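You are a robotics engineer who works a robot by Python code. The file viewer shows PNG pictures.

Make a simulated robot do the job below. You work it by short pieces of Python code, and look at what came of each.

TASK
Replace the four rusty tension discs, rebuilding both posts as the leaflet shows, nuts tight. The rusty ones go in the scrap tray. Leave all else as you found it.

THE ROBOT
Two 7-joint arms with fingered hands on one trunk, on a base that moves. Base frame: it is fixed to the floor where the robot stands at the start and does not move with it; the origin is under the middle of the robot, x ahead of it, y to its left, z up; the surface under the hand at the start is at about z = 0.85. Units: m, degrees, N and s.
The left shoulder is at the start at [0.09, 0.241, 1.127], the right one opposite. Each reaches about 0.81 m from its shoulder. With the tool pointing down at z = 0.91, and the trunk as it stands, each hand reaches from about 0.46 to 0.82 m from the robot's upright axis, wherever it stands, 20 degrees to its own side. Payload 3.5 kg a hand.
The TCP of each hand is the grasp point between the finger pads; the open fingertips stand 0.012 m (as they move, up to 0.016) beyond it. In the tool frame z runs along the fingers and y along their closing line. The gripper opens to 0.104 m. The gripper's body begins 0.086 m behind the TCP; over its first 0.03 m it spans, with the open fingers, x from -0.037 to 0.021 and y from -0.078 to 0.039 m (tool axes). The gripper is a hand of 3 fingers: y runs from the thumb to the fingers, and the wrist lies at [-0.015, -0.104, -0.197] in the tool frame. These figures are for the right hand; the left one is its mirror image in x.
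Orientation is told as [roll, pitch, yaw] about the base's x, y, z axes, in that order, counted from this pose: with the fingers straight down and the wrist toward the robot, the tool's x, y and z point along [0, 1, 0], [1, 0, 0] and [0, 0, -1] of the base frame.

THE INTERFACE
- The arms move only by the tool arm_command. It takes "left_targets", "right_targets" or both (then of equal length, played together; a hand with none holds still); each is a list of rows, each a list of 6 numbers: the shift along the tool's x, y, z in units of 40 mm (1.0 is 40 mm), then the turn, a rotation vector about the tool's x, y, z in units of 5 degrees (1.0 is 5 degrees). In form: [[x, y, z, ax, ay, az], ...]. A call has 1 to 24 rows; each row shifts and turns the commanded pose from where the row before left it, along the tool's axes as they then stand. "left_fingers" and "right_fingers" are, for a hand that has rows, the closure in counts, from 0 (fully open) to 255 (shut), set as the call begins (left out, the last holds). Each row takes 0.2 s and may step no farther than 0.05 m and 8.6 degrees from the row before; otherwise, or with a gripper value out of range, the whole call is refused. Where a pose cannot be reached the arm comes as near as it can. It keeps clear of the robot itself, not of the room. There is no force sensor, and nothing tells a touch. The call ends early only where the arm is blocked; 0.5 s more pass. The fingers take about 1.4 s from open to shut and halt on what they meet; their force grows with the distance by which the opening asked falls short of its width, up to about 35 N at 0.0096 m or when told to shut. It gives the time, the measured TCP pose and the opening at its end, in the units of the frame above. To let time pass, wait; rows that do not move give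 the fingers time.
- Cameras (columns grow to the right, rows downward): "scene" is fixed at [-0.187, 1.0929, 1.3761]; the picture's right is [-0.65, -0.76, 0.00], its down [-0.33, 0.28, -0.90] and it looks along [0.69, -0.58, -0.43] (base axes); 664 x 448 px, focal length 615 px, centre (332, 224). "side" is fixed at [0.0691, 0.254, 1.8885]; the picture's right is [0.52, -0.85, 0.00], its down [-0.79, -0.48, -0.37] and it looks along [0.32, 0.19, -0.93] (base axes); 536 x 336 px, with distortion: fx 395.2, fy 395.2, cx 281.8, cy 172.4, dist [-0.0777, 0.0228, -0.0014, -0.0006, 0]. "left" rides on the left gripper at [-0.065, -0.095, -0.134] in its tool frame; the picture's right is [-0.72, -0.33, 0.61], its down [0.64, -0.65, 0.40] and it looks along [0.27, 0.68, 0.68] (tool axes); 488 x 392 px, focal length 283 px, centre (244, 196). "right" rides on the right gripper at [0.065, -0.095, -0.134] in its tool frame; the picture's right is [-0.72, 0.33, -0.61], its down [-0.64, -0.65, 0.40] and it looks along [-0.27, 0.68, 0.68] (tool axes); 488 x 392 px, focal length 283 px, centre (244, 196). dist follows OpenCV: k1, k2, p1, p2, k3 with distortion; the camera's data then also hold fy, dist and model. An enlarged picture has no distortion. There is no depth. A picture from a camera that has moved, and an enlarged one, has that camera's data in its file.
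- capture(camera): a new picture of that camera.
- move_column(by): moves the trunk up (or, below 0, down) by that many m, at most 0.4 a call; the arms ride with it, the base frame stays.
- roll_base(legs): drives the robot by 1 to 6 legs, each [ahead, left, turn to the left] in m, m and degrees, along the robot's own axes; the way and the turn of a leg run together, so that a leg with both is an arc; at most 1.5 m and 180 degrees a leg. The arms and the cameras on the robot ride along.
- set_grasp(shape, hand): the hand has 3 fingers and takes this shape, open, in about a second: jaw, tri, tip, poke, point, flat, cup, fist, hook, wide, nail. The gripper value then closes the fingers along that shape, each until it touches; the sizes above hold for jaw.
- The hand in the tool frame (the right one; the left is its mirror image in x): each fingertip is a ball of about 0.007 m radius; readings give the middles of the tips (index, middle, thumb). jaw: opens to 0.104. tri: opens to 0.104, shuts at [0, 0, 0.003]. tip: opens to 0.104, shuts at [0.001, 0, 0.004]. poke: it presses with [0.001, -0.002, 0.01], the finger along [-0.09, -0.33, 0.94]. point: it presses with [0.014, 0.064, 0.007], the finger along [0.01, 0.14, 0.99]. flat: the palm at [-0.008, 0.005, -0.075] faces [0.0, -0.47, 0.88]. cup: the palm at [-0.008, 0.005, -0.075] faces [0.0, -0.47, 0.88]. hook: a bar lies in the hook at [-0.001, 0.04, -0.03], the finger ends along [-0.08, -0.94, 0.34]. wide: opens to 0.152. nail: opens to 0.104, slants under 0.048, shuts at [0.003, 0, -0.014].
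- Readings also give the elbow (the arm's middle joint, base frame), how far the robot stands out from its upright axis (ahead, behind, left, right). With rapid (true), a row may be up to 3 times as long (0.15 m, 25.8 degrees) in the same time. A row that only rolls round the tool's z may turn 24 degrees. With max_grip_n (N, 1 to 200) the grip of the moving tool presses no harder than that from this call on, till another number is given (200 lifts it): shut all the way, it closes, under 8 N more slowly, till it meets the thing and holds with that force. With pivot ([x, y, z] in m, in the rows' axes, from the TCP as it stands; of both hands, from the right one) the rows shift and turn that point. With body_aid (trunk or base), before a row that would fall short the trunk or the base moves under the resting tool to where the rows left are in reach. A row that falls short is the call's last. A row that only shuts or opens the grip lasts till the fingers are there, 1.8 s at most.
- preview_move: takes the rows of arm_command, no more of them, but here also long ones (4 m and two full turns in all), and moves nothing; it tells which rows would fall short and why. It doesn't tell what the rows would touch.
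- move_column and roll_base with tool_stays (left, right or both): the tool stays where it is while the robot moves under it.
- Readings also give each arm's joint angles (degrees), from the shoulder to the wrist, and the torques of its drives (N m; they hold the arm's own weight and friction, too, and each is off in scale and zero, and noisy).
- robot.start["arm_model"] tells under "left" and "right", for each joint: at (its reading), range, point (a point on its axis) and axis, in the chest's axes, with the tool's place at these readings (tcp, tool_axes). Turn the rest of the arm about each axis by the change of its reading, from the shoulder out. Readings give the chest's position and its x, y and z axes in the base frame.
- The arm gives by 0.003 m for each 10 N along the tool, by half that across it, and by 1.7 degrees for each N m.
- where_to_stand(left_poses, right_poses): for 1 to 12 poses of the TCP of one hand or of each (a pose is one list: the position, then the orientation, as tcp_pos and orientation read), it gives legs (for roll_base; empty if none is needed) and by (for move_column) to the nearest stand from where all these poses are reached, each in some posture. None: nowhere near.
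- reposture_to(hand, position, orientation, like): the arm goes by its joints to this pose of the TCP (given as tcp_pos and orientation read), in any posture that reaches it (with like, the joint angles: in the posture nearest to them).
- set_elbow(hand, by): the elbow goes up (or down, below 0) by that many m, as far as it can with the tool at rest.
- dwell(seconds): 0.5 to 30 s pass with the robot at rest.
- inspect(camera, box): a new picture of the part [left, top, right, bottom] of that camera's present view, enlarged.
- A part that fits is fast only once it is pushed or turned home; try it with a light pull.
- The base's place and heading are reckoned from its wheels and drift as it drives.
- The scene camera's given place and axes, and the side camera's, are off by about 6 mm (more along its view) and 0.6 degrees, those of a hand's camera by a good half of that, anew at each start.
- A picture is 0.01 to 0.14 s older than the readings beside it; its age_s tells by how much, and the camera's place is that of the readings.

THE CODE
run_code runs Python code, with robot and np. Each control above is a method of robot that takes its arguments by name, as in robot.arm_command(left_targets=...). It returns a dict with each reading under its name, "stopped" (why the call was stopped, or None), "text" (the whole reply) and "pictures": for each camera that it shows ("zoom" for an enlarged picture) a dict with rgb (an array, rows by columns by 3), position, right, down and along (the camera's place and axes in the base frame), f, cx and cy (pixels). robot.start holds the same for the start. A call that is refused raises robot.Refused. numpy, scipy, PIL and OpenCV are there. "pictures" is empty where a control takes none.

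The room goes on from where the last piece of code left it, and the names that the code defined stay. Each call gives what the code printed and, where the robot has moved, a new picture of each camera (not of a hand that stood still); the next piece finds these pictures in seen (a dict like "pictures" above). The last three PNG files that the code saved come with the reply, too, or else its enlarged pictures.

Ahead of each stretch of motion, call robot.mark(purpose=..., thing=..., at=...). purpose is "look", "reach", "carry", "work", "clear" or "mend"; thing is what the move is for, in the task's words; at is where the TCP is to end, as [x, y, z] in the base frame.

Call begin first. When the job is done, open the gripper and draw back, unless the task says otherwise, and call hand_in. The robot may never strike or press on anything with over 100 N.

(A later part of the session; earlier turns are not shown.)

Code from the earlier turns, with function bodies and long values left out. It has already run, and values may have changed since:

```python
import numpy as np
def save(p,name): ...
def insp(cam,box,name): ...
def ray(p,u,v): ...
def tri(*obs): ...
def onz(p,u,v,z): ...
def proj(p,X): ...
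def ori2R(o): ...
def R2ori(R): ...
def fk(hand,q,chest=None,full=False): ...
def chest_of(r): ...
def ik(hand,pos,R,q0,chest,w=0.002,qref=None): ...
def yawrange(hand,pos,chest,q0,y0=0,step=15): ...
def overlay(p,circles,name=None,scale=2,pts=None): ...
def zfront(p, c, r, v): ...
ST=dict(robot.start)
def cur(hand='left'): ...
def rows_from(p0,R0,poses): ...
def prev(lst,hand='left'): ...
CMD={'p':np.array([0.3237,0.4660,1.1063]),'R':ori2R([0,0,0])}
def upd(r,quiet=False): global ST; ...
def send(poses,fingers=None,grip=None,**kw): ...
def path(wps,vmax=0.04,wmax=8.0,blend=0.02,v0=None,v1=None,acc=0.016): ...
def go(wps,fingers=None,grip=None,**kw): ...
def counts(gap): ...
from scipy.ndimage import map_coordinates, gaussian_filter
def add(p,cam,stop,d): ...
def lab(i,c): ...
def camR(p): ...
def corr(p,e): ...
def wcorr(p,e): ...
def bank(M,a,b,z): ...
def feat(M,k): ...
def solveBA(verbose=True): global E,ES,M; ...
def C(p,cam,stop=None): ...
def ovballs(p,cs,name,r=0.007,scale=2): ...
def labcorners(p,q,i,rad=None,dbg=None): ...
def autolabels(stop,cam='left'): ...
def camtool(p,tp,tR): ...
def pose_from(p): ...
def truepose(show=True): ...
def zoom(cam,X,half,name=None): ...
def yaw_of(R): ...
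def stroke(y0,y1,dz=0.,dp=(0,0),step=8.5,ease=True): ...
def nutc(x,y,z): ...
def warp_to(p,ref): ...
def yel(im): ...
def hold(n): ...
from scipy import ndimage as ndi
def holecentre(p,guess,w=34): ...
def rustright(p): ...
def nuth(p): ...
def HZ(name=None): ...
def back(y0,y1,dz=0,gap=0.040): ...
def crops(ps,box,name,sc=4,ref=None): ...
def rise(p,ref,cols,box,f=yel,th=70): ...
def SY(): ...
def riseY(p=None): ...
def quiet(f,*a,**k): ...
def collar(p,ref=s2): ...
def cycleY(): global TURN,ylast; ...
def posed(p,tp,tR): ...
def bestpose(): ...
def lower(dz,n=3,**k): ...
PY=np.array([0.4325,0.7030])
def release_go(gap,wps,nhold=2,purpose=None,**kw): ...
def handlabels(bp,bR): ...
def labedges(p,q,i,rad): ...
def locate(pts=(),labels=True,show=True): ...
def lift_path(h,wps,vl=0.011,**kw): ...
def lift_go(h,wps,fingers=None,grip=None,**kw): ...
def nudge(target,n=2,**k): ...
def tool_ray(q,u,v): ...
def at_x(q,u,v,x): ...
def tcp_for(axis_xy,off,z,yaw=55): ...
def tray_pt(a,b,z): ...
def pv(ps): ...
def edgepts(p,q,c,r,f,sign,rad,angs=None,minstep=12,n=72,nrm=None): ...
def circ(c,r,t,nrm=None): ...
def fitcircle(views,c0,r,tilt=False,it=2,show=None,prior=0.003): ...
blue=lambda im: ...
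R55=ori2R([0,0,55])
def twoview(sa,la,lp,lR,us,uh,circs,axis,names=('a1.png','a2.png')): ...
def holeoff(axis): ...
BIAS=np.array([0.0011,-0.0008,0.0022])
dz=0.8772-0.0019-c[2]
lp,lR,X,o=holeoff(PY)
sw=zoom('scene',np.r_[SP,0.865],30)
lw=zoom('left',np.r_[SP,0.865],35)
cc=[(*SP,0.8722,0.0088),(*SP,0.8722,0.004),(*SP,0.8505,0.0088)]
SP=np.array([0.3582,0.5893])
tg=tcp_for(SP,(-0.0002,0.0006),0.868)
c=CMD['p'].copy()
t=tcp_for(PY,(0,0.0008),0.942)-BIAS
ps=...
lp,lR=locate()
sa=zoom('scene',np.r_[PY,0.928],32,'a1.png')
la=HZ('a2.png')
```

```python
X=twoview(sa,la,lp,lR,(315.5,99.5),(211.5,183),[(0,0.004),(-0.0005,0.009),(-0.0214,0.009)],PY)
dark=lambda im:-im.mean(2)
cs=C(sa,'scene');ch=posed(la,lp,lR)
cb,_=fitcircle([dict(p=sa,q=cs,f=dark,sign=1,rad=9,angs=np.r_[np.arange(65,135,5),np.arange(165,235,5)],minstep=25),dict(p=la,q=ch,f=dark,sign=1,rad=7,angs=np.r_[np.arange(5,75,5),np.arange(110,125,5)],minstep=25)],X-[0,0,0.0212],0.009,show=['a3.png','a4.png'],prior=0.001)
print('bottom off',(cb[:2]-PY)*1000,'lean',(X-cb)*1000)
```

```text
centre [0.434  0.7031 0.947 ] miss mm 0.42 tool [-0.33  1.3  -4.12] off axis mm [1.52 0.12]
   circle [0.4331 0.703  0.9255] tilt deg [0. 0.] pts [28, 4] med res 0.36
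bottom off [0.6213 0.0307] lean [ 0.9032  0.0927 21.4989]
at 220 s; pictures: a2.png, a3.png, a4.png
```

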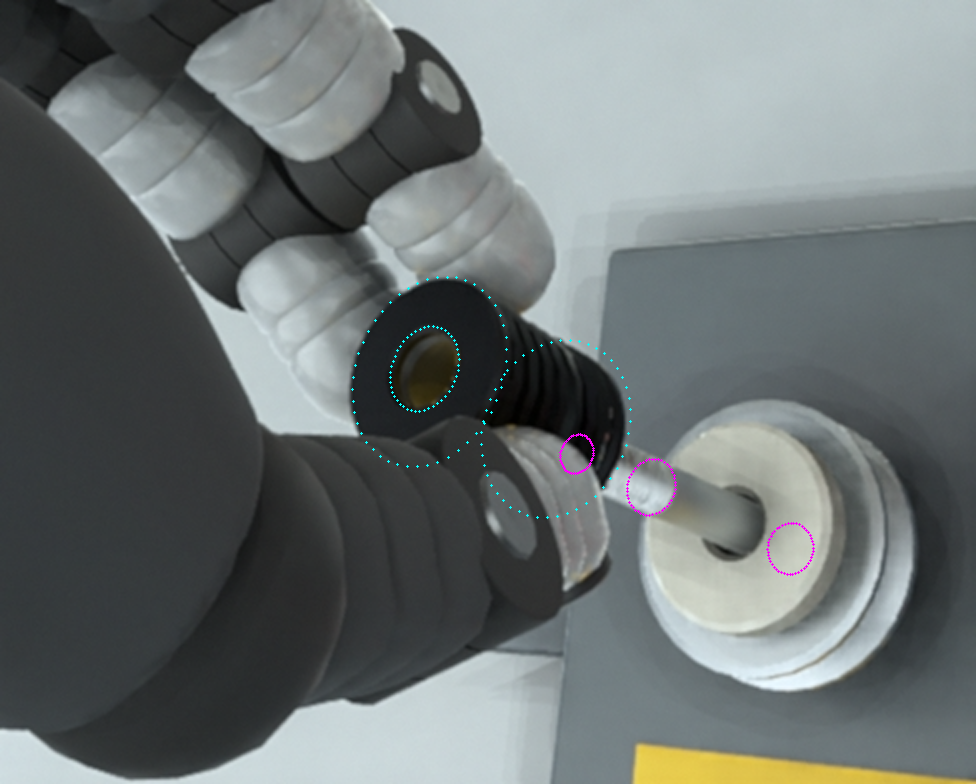

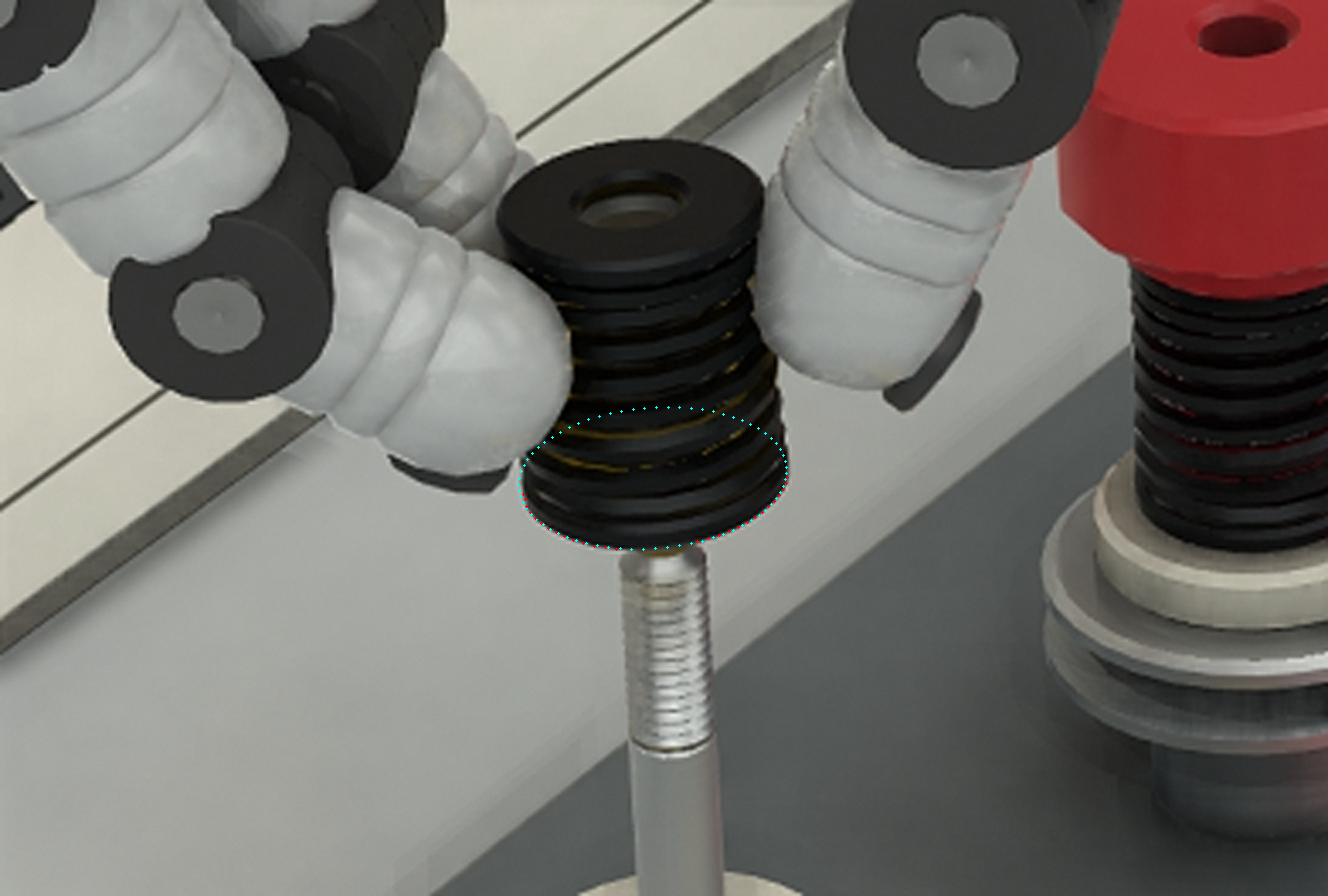

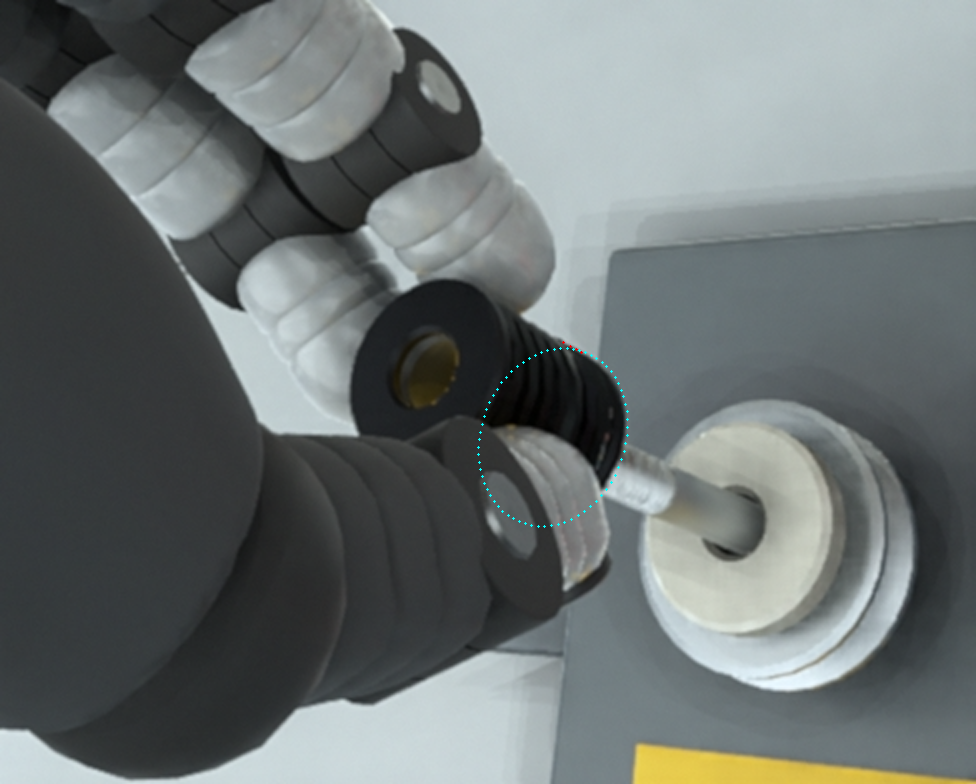

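```python
HOLE_T=lR.T@((X+cb)/2-lp)
c=CMD['p'].copy()
send([(c+np.r_[-0.0005,-0.0001,z],R55) for z in(-0.002,-0.0045,-0.007,-0.011,-0.016)])
lp,lR,X,o=holeoff(PY)
sa=zoom('scene',np.r_[PY,0.915],32,'a1.png');la=HZ('a2.png')
```

```text
#93 t 221.4 stopped None | cmd [0.4304 0.703  0.9238] [ 0.  0. 55.] meas [0.4319 0.7023 0.9249] [-0.1, 0.3, 55.1] err mm [ 1.5 -0.7  1.1]
   gap 0.0128 tips [[-0.0079, 0.013, 0.0038], [0.0082, 0.0121, 0.0036], [-0.0006, -0.0142, 0.0024]] q [-21.7, 81.5, 41.6, 84.0, 56.1, -70.8, 46.2] tq [5.1, 9.67, 7.57, 0.83, -0.32, 0.52, -0.04]
   located [0.4321 0.7022 0.9252] [-0.04  0.25 55.04] sd mm [0.1  0.09 0.16] edges 8 rms 0.22 loc-cmd mm [ 1.69 -0.85  1.36]
   hole [0.4327 0.703  0.9185] off mm [0.19 0.04]
at 221 s; pictures: scene, left, side, a1.png, a2.png
```

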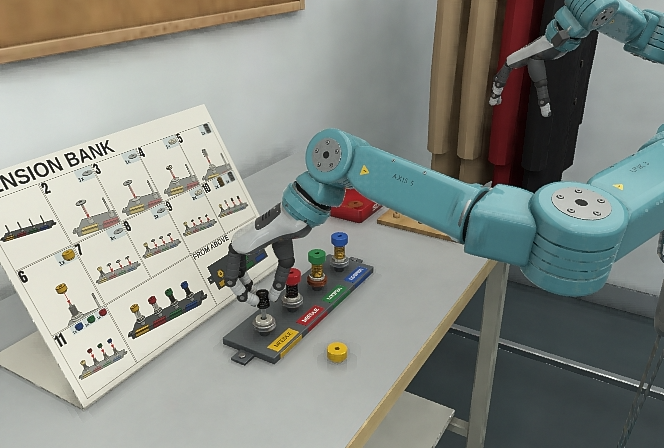

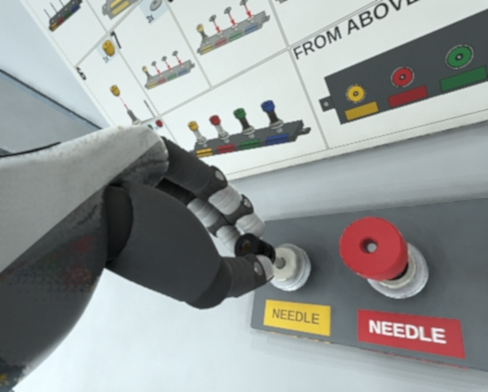

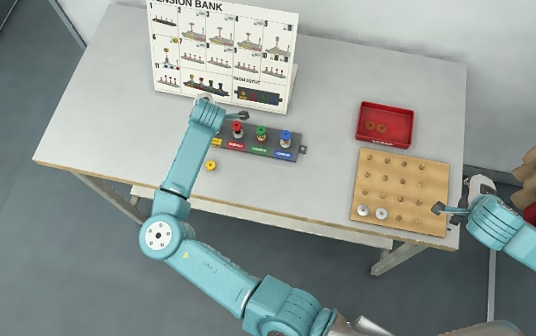

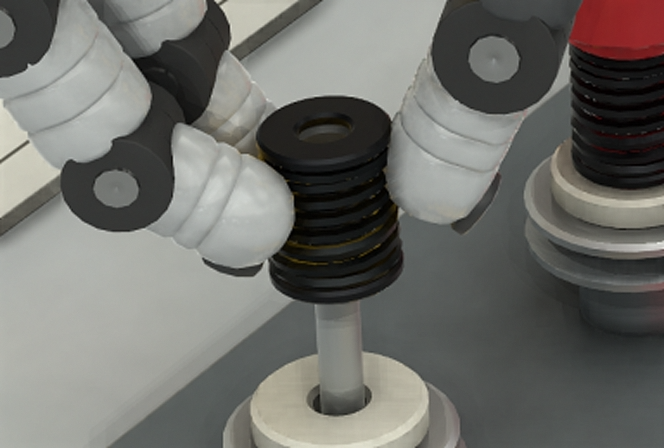

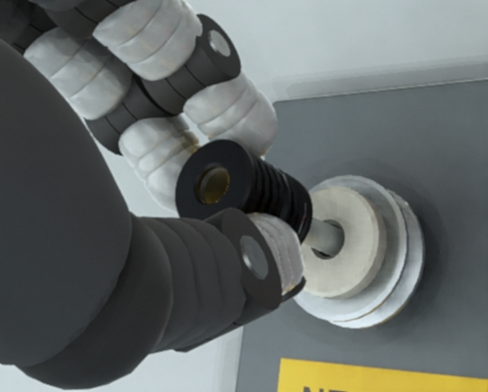

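```python
c=CMD['p'].copy();dz=0.9024-c[2]
send([(c+np.array([0,0,dz*u]),R55) for u in(0.18,0.5,0.78,0.94,1)])
lp,lR,X,o=holeoff(PY);sa=zoom('scene',np.r_[PY,0.90],40,'a3.png')
assert lp[2]<0.9063
robot.mark(purpose='clear',thing='spring of the yellow post',at=[float(v) for v in lp])
send(hold(1),fingers=counts(0.040))
NY=onz(C(sb0:=zoom('scene',[0.3336,0.6523,0.864],55),'scene'),*(holecentre(sb0,(333,211),26)-[0,2.2]),0.867);print(NY)
robot.mark(purpose='reach',thing='yellow nut',at=[float(NY[0]),float(NY[1]),0.865])
c=CMD['p'].copy();t=tcp_for(NY[:2],(0,0.0003),0.8652)-np.array([0.0016,-0.0009,0.002])
ps=path([(c+[0,0,0.05],55,0.022),(t+[0,0,0.07],55,0.035),(t+[0,0,0.006],55)],vmax=0.035,v1=0.006)+[(t+[0,0,z],R55) for z in(0.002,0)]
send(ps)
lp,lR=locate();print('nut top in tool',lR.T@(NY-lp))
sa=zoom('scene',NY,45,'a1.png');la=HZ('a2.png')
```

```text
#94 t 222.8 stopped None | cmd [0.4304 0.703  0.9024] [ 0.  0. 55.] meas [0.4314 0.7021 0.9058] [-0.1, 0.2, 55.1] err mm [ 1.  -0.9  3.4]
   gap 0.0115 tips [[-0.0085, 0.0118, 0.0041], [0.0091, 0.0113, 0.003], [-0.0003, -0.0158, 0.0028]] q [-22.4, 81.0, 38.8, 83.8, 55.6, -67.5, 47.7] tq [4.77, 8.42, 7.08, 0.7, -0.43, 0.19, -0.15]
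   located [0.432  0.7025 0.905 ] [-0.05  0.19 55.03] sd mm [0.08 0.07 0.15] edges 8 rms 0.3 loc-cmd mm [ 1.59 -0.52  2.58]
   hole [0.4326 0.7034 0.8983] off mm [0.09 0.37]
#95 t 224.2 stopped None | cmd [0.4304 0.703  0.9024] [ 0.  0. 55.] meas [0.4315 0.7038 0.9052] [-0.1, 0.3, 55.1] err mm [1.1 0.8 2.8]
   gap 0.0382 tips [[-0.0085, 0.0271, 0.004], [0.0099, 0.0251, 0.0026], [-0.0002, -0.0279, 0.0032]] q [-22.4, 81.0, 38.8, 83.8, 55.6, -67.5, 47.7] tq [5.47, 9.6, 7.57, 1.12, -0.41, 0.46, -0.07]
[0.3345 0.6516 0.867 ]
#96 t 226.4 stopped None | cmd [0.3327 0.6522 0.8632] [ 0.  0. 55.] meas [0.335  0.654  0.8666] [-0.1, 0.2, 55.1] err mm [2.3 1.8 3.4]
   gap 0.0384 tips [[-0.0085, 0.0271, 0.004], [0.0099, 0.0251, 0.0026], [-0.0002, -0.0279, 0.0032]] q [-27.7, 53.9, 55.5, 109.7, 41.8, -80.3, 42.1] tq [1.04, 6.84, 6.85, 2.98, -0.41, 0.52, -0.13]
   located [0.3347 0.6525 0.8656] [-0.02  0.2  55.03] sd mm [0.09 0.09 0.15] edges 10 rms 0.37 loc-cmd mm [1.98 0.27 2.42]
nut top in tool [-0.0004 -0.0009 -0.0014]
at 226 s; pictures: scene, left, side, a3.png, a1.png, a2.png
```

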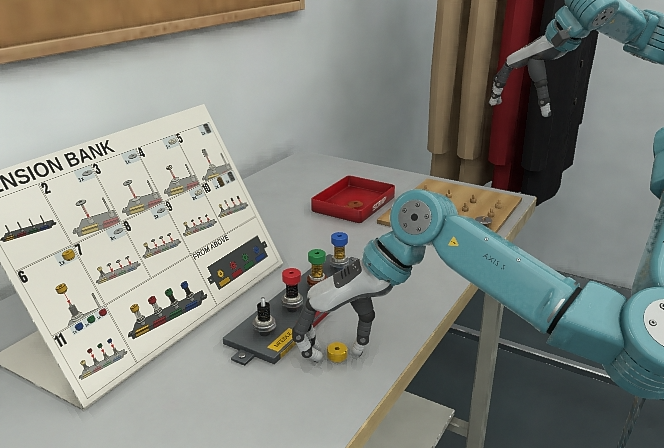

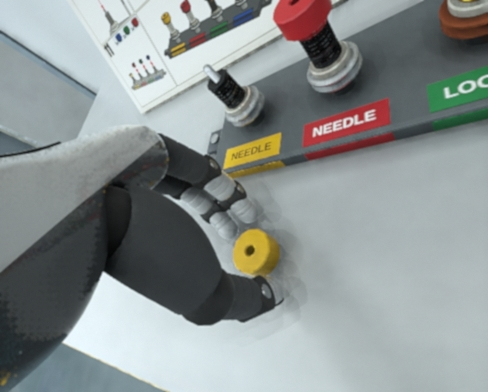

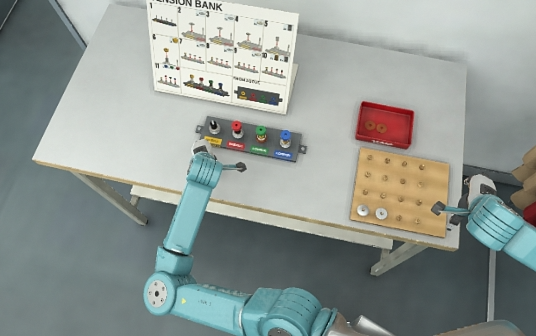

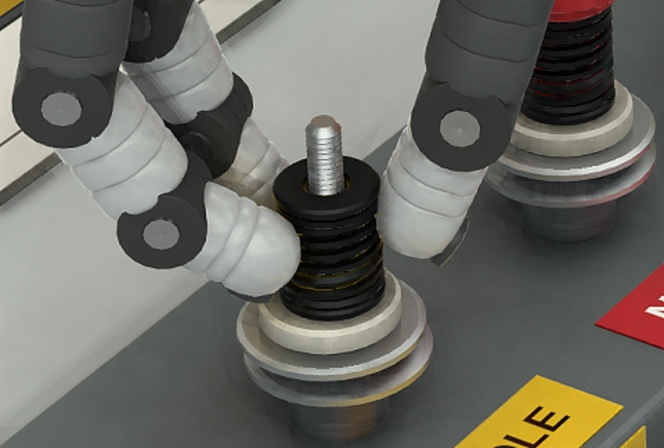

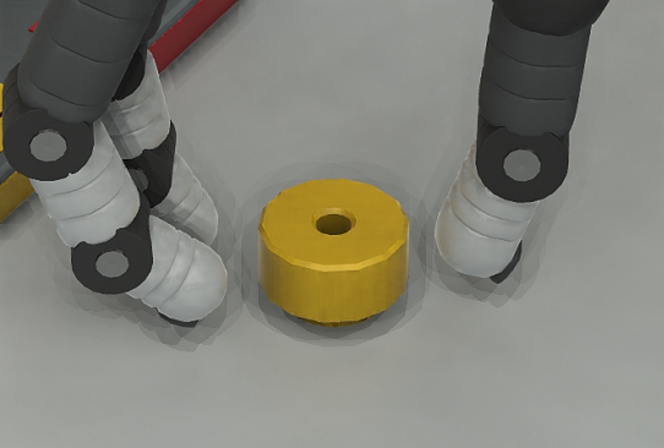

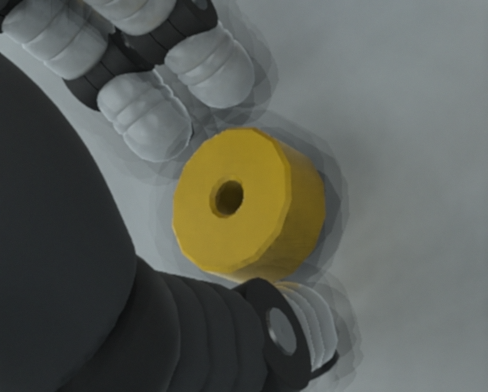

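```python
send([(CMD['p']+[-0.0001,-0.0006,0],R55)]*4,fingers=255,grip=12)
lp,lR=locate();sa=zoom('scene',NY,45);la=HZ()
us=holecentre(sa,(333,224),30)-[0.3,2.6];uh=holecentre(la,(224,194))-[1.5,1]
X,e=tri((C(sa,'scene'),*us),(posed(la,lp,lR),*uh));NUT_T=lR.T@(X-lp);print(us,uh,X,e,'tool',NUT_T);save(sa,'a3.png');uh0=uh
robot.mark(purpose='carry',thing='yellow nut',at=[0.4325,0.703,0.929])
c=CMD['p'].copy();R144=ori2R([0,0,144]);t=tcp_for(PY,NUT_T[:2],0.9400,144)-np.array([0.0011,-0.0008,0.0018])
ps=path([([c[0],c[1],0.965],80,0.05),(t+[0,0,0.03],140,0.024),(t+[0,0,0.005],144)],vmax=0.032,v1=0.005,v0=0.003)+[(t+[0,0,z],R144) for z in(0.0015,0)]
print(len(ps),pv(ps));send(ps)
lp,lR=locate()
sa=zoom('scene',np.r_[PY,0.92],32,'a1.png');la=HZ('a2.png')
```

```text
#97 t 228.2 stopped None | cmd [0.3326 0.6516 0.8632] [ 0.  0. 55.] meas [0.3342 0.652  0.8656] [-0.1, 0.3, 55.1] err mm [1.6 0.4 2.4]
   gap 0.0198 tips [[-0.0096, 0.0173, 0.0044], [0.0097, 0.0171, 0.0043], [-0.0003, -0.0181, 0.0033]] q [-27.6, 54.0, 55.3, 109.8, 41.7, -80.3, 42.3] tq [1.61, 7.09, 7.09, 3.17, -0.41, 0.5, -0.06]
   located [0.3355 0.6519 0.8654] [ 0.03  0.28 55.04] sd mm [0.09 0.09 0.15] edges 10 rms 0.33 loc-cmd mm [2.94 0.24 2.22]
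[321.999  218.7896] [218.9079 189.4889] [0.3363 0.6529 0.8671] [0.00012822760742131742, 0.0001282276074212329] tool [-0.      0.0012 -0.0017]
16 every row is in reach
#98 t 231.9 stopped None | cmd [0.4324 0.7031 0.9382] [  0.   0. 144.] meas [0.4346 0.7029 0.9403] [-0.2, 0.2, 144.3] err mm [ 2.2 -0.2  2.1]
   gap 0.0205 tips [[-0.0096, 0.0173, 0.0044], [0.0097, 0.0171, 0.0043], [-0.0003, -0.0181, 0.0033]] q [-59.1, 125.2, 39.0, 34.1, 92.4, -97.5, 116.1] tq [11.76, 3.15, 3.44, -4.75, -0.56, -0.08, -0.11]
   located [0.4338 0.7038 0.9397] [ -0.12   0.17 144.31] sd mm [0.73 0.29 0.34] edges 3 rms 0.18 loc-cmd mm [1.42 0.79 1.48]
at 232 s; pictures: scene, left, side, a3.png, a1.png, a2.png
```

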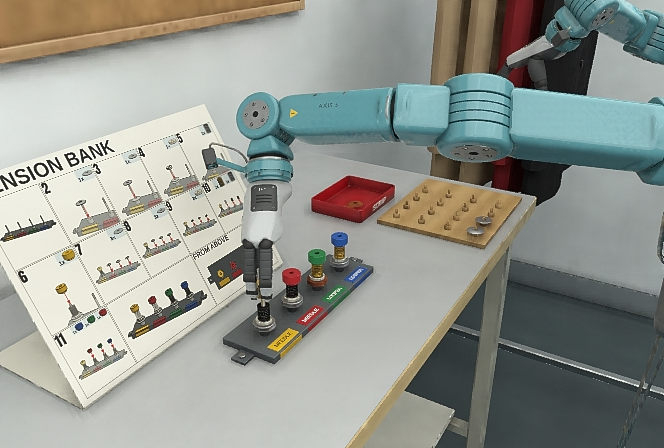

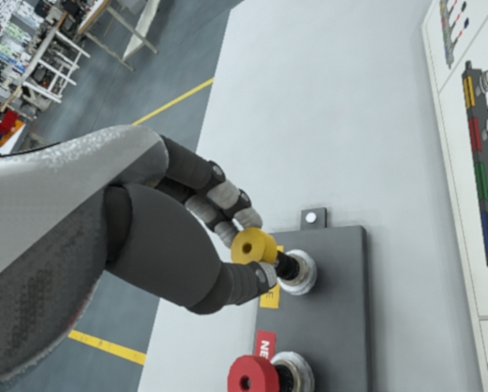

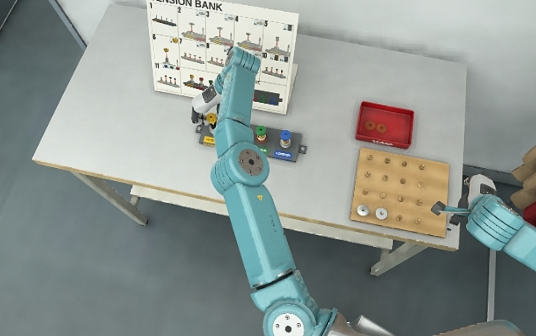

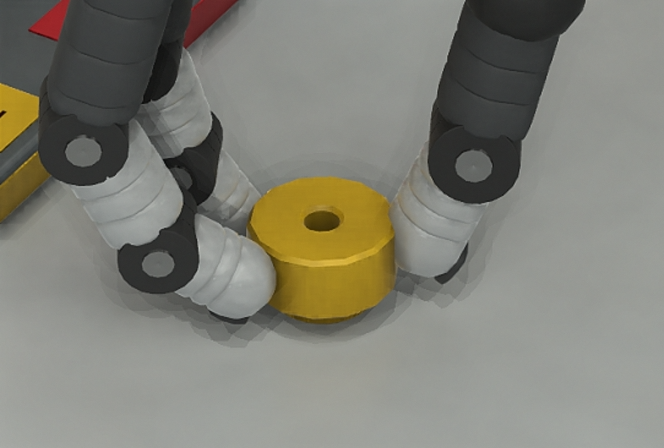

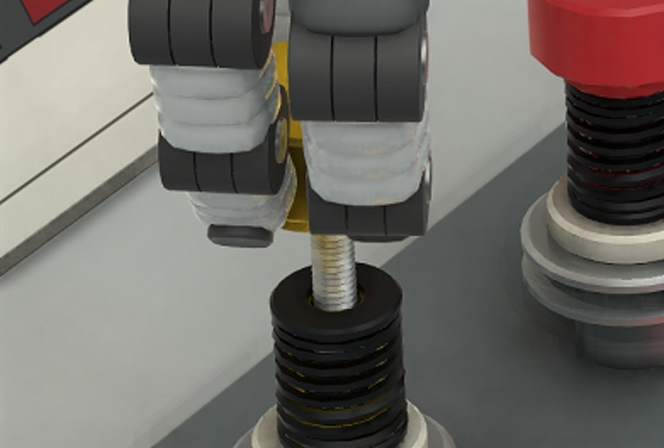

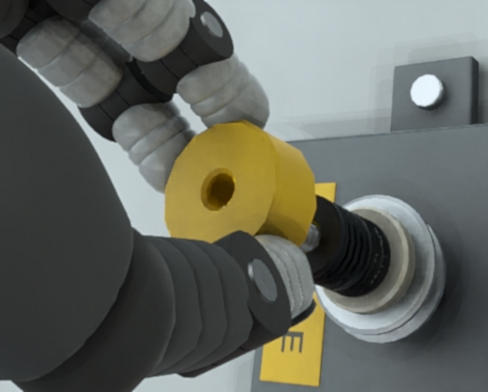

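```python
def brightblob(p,guess,w=30):
    im=np.asarray(p['rgb']).astype(float).mean(2);u,v=map(int,guess);g=gaussian_filter(im,0.8)[v-w:v+w,u-w:u+w]
    th=0.85*np.percentile(g,95)+0.15*np.percentile(g,30);lb,n=ndi.label(g>th);m=ndi.binary_fill_holes(lb==lb[w,w]);c=ndi.center_of_mass(m);return np.array([c[1]+u-w+.5,c[0]+v-w+.5])
RED=feat(M,('N',1))
def locate_back():
    la=HZ();bp,bR=bestpose();q=posed(la,bp,bR)
    ub=brightblob(la,proj(q,feat(M,('B',0))))
    return la,ub
la,ub=locate_back();print(ub)
lr=robot.inspect(camera='left',box=[205,330,305,392])['pictures']['zoom'];save(lr,'a3.png')
lp,lR=locate(pts=[(la,feat(M,('B',0)),ub)])
uh=holecentre(la,(220,190))-[1.5,1];print(uh,uh0)
X=lp+lR@NUT_T;print('nut top',X,'off',(X[:2]-PY)*1000)
cc=[(*X,0.004),(*X,0.013),(*PY,0.9205,0.002,(255,0,255)),(*PY,0.9085,0.009,(255,0,255)),(*PY,0.8875,0.009,(255,0,255)),(*RED,0.004),(*RED,0.013)]
overlay(posed(la,lp,lR),cc,'a2.png');overlay(posed(lr,lp,lR),cc,'a3.png')
tips=lp+(lR@np.array(ST['left_fingertips']).T).T
overlay(C(sa,'scene'),[(X[0],X[1],X[2]-0.017,0.009),(X[0],X[1],X[2],0.013)],'a1.png',pts=tips)
```

```text
[425.521  90.221]
   located [0.434  0.7039 0.9397] [ -0.13   0.17 144.31] sd mm [0.27 0.16 0.31] edges 3 rms 0.19 loc-cmd mm [1.64 0.86 1.5 ]
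[217.9259 190.2235] [218.9079 189.4889]
nut top [0.433  0.7047 0.9414] off [0.5318 1.658 ]
at 232 s; pictures: a2.png, a3.png, a1.png
```

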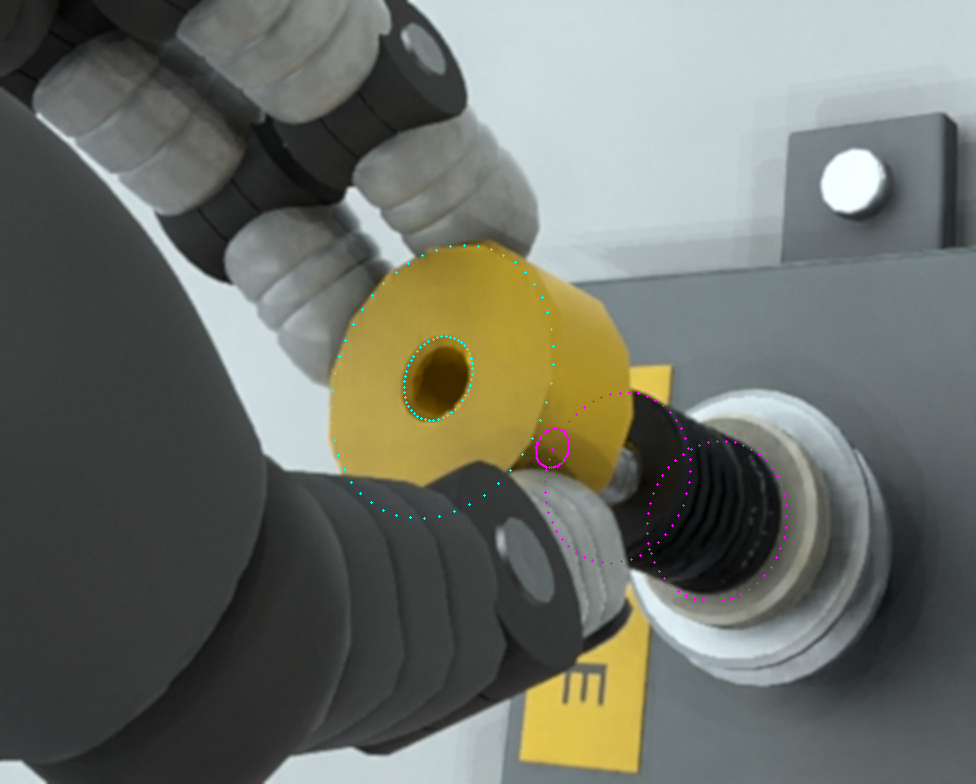

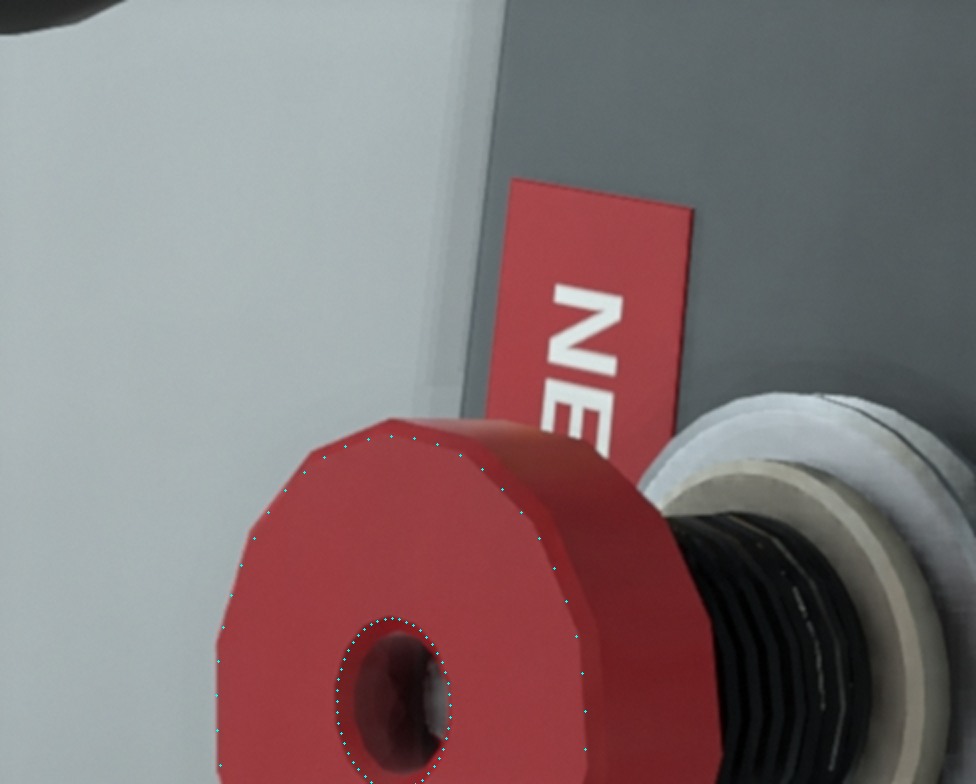

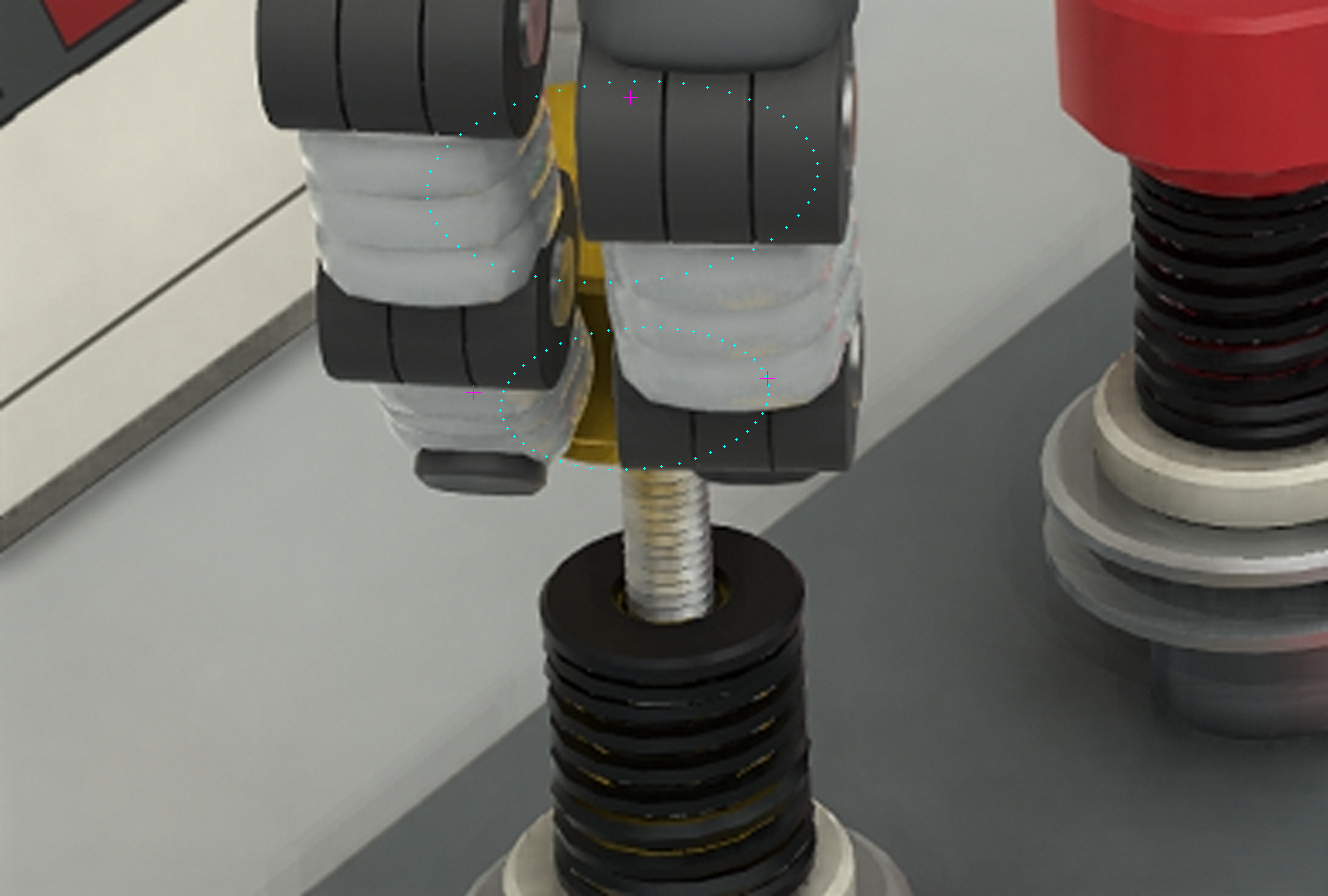

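```python
def nutoff(axis,bolt=0):
    la=HZ();bp,bR=bestpose();ub=brightblob(la,proj(posed(la,bp,bR),feat(M,('B',bolt))))
    lp,lR=locate(pts=[(la,feat(M,('B',bolt)),ub)]);X=lp+lR@NUT_T;o=X[:2]-axis
    print('   nut top',X,'off mm',np.round(o*1000,2),'hole px',np.round(holecentre(la,(220,190))-[1.5,1],1));return lp,lR,X,o
c=CMD['p'].copy();d=np.array([-0.0004,-0.0012,-0.0022])
send([(c+d*u,R144) for u in(0.65,1)])
lp,lR,X,o=nutoff(PY)
if np.linalg.norm(o)<0.0011:
    c=CMD['p'].copy();dz=0.9302-X[2]
    send([(c+np.r_[-0.7*o,dz*u],R144) for u in(0.15,0.35,0.6,0.85,1)])
    lp,lR,X,o=nutoff(PY)
s=SY();print('collar',collar(s));save(s,'a1.png');la=HZ('a2.png')
```

```text
#99 t 232.4 stopped None | cmd [0.432  0.7019 0.936 ] [  0.   0. 144.] meas [0.4324 0.7022 0.9397] [-0.2, 0.2, 144.3] err mm [0.4 0.3 3.7]
   gap 0.0205 tips [[-0.0096, 0.0173, 0.0044], [0.0097, 0.0171, 0.0043], [-0.0003, -0.0181, 0.0033]] q [-58.9, 125.0, 38.9, 35.0, 92.2, -97.5, 116.8] tq [12.45, 2.66, 3.2, -4.01, -0.71, -0.18, -0.01]
   located [0.434  0.7026 0.9379] [ -0.22   0.17 144.37] sd mm [0.3  0.18 0.43] edges 3 rms 1.82 loc-cmd mm [1.98 0.78 1.93]
   nut top [0.433  0.7034 0.9397] off mm [0.47 0.37] hole px [218. 190.]
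#100 t 234.0 stopped None | cmd [0.4316 0.7016 0.9265] [  0.   0. 144.] meas [0.4336 0.7021 0.9281] [-0.2, 0.2, 144.3] err mm [2.  0.5 1.6]
   gap 0.0205 tips [[-0.0096, 0.0173, 0.0044], [0.0097, 0.0171, 0.0043], [-0.0003, -0.0181, 0.0033]] q [-59.6, 124.4, 39.0, 36.3, 92.4, -96.5, 118.0] tq [11.91, 2.98, 3.65, -4.5, -0.54, -0.48, -0.1]
   located [0.433  0.7022 0.9281] [ -0.11   0.17 144.24] sd mm [0.28 0.15 0.42] edges 2 rms 0.32 loc-cmd mm [1.36 0.64 1.54]
   nut top [0.432  0.703  0.9298] off mm [-0.48 -0.02] hole px [219.6 189.6]
collar 3.75
at 234 s; pictures: scene, left, side, a1.png, a2.png
```

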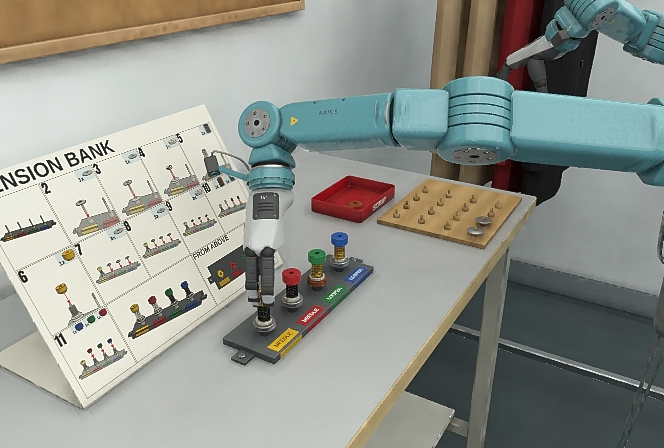

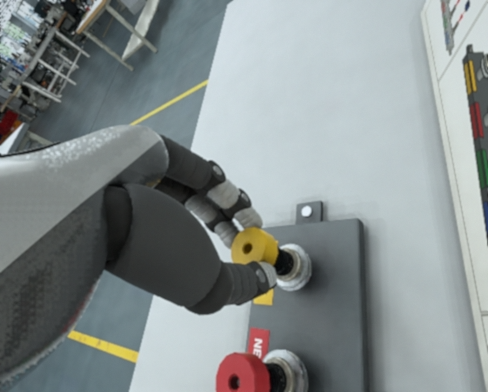

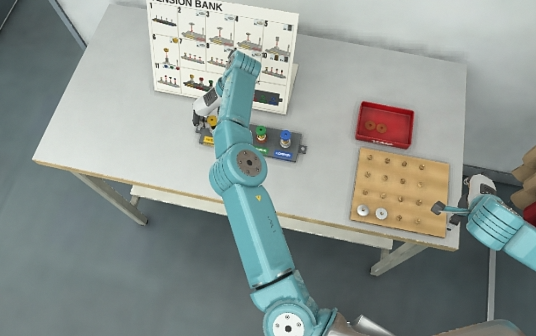

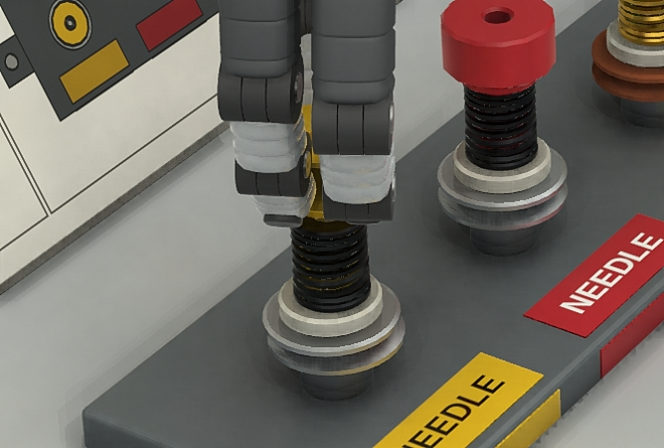

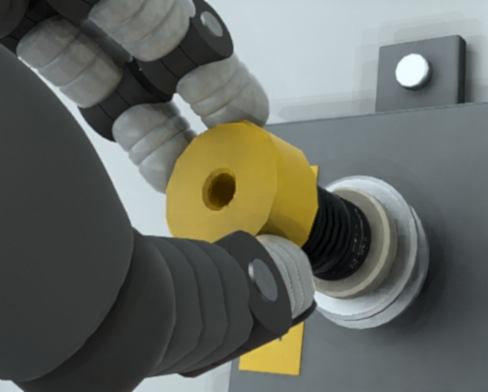

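```python
def stroke2(y0,y1,pend,step=8.5,press=0.0):
    n=int(np.ceil(abs(y1-y0)/step));w=np.ones(n+2);w[0]=0.4;w[1]=0.8;w[-1]=0.45;w[-2]=0.85
    s=np.cumsum(w)/w.sum();c=CMD['p'].copy()-[0,0,press];pend=np.array(pend)
    return [(c+(pend-c)*u,ori2R([0,0,y0+(y1-y0)*u])) for u in s]
robot.mark(purpose='work',thing='yellow nut',at=[0.4325,0.703,0.924])
z=CMD['p'][2]
send(stroke2(144,-20,[0.4306,0.7041,z-0.0021],press=0.0015))
s=SY();print('rise',riseY(s),'gap',ST['left_finger_gap']);save(s,'a1.png');la=HZ('a2.png')
```

```text
#101 t 238.8 stopped None | cmd [0.4306 0.7041 0.9244] [  0.   0. -20.] meas [0.4314 0.7031 0.9285] [0.2, -0.3, -19.5] err mm [ 0.8 -1.   4.1]
   gap 0.0199 tips [[-0.0085, 0.0173, 0.0036], [0.0097, 0.0171, 0.0043], [-0.0011, -0.018, 0.0024]] q [-37.1, 103.0, 22.0, 37.2, 154.0, -68.8, -76.8] tq [5.55, 7.78, 4.45, -3.3, 0.04, 0.08, -0.15]
rise [3.71 3.48] gap 0.0199
at 239 s; pictures: scene, left, side, a1.png, a2.png
```

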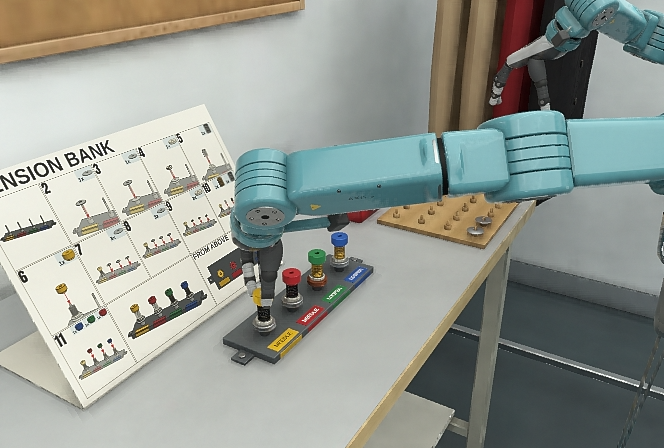

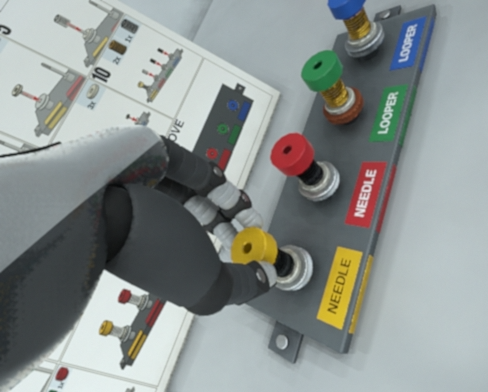

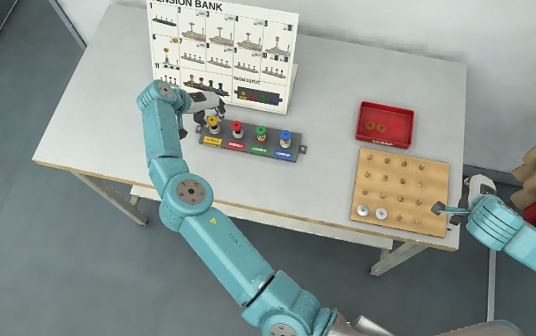

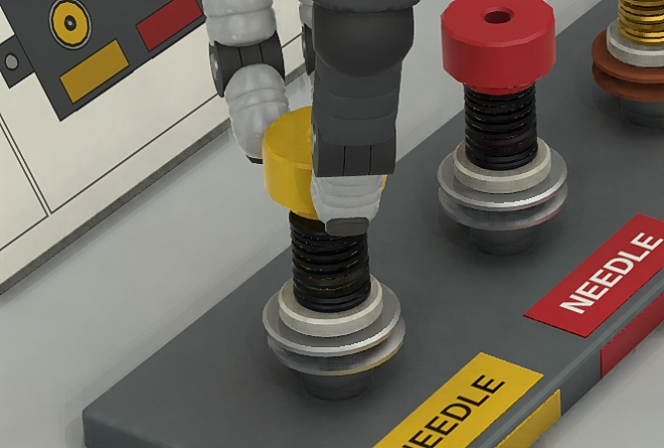

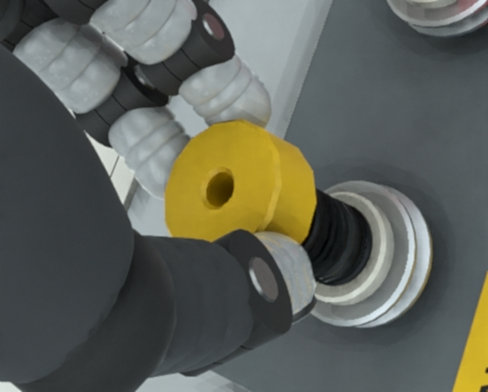

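```python
H=3.56
def hY(s=None):
    a,b=riseY(s);return (a+b)/2-0.04
def cycle_on(grip=12,y1=-20,y0=146):
    global H
    z=0.9220+H*0.001;yc=yaw_of(CMD['R'])
    ps=hold(2)+stroke(yc,y0,step=17);ps.append((np.array([0.4315,0.7031,z]),ps[-1][1]))
    quiet(send,ps,fingers=counts(0.040))
    quiet(send,hold(1),fingers=255,grip=grip)
    quiet(send,stroke2(y0,y1,[0.4311,0.7038,z-0.0008]))
    s=SY();h=hY(s);print('height',round(h,2),'drop',round(H-h,2),'expected',round((y0-y1)/360,2),'gap',ST['left_finger_gap'],'yaw',ST['left_orientation'][2],'tq',ST['left_joint torques'][4:]);save(s,'a1.png')
    d=H-h;H=h;return d
for k in range(3):
    d=cycle_on()
    if abs(d-0.46)>0.2:break
la=HZ('a2.png')
```

```text
height 3.09 drop 0.47 expected 0.46 gap 0.0199 yaw -20.0 tq [0.4, 0.53, -0.25]
height 2.62 drop 0.47 expected 0.46 gap 0.021 yaw -20.0 tq [1.25, 0.26, -0.05]
height 2.1 drop 0.52 expected 0.46 gap 0.0199 yaw -19.9 tq [1.23, -0.21, -0.04]
at 271 s; pictures: scene, side, a1.png, a2.png
```

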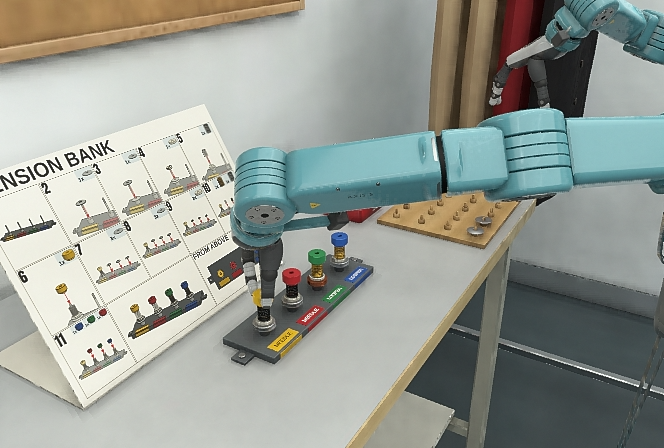

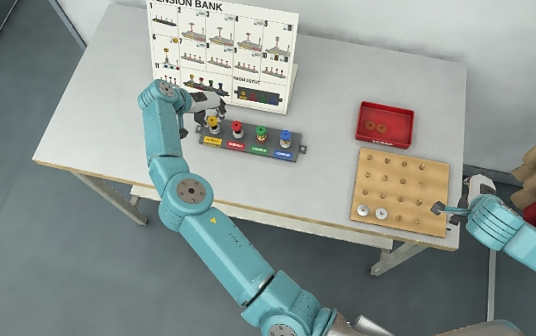

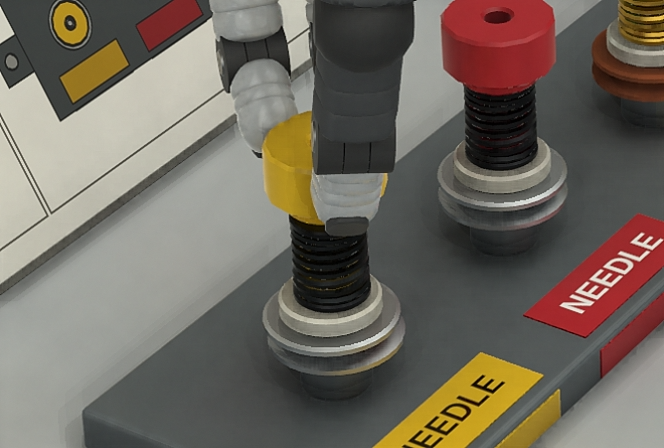

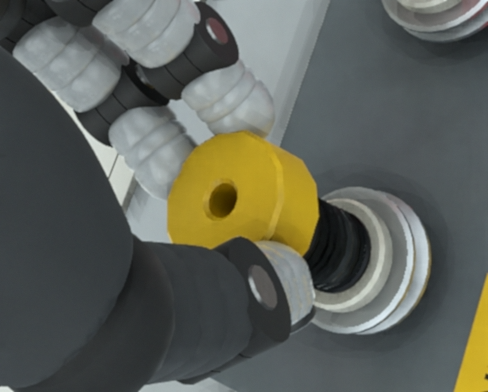

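```python
for k in range(4):
    d=cycle_on()
    if abs(d-0.46)>0.2:break
la=HZ('a2.png')
```

```text
height 1.47 drop 0.63 expected 0.46 gap 0.0212 yaw -20.0 tq [1.24, -0.46, 0.05]
height 1.05 drop 0.42 expected 0.46 gap 0.0204 yaw -19.8 tq [1.47, -0.79, 0.11]
height 0.84 drop 0.21 expected 0.46 gap 0.0241 yaw -20.2 tq [0.94, 1.4, -0.33]
at 304 s; pictures: scene, left, side, a1.png, a2.png
```

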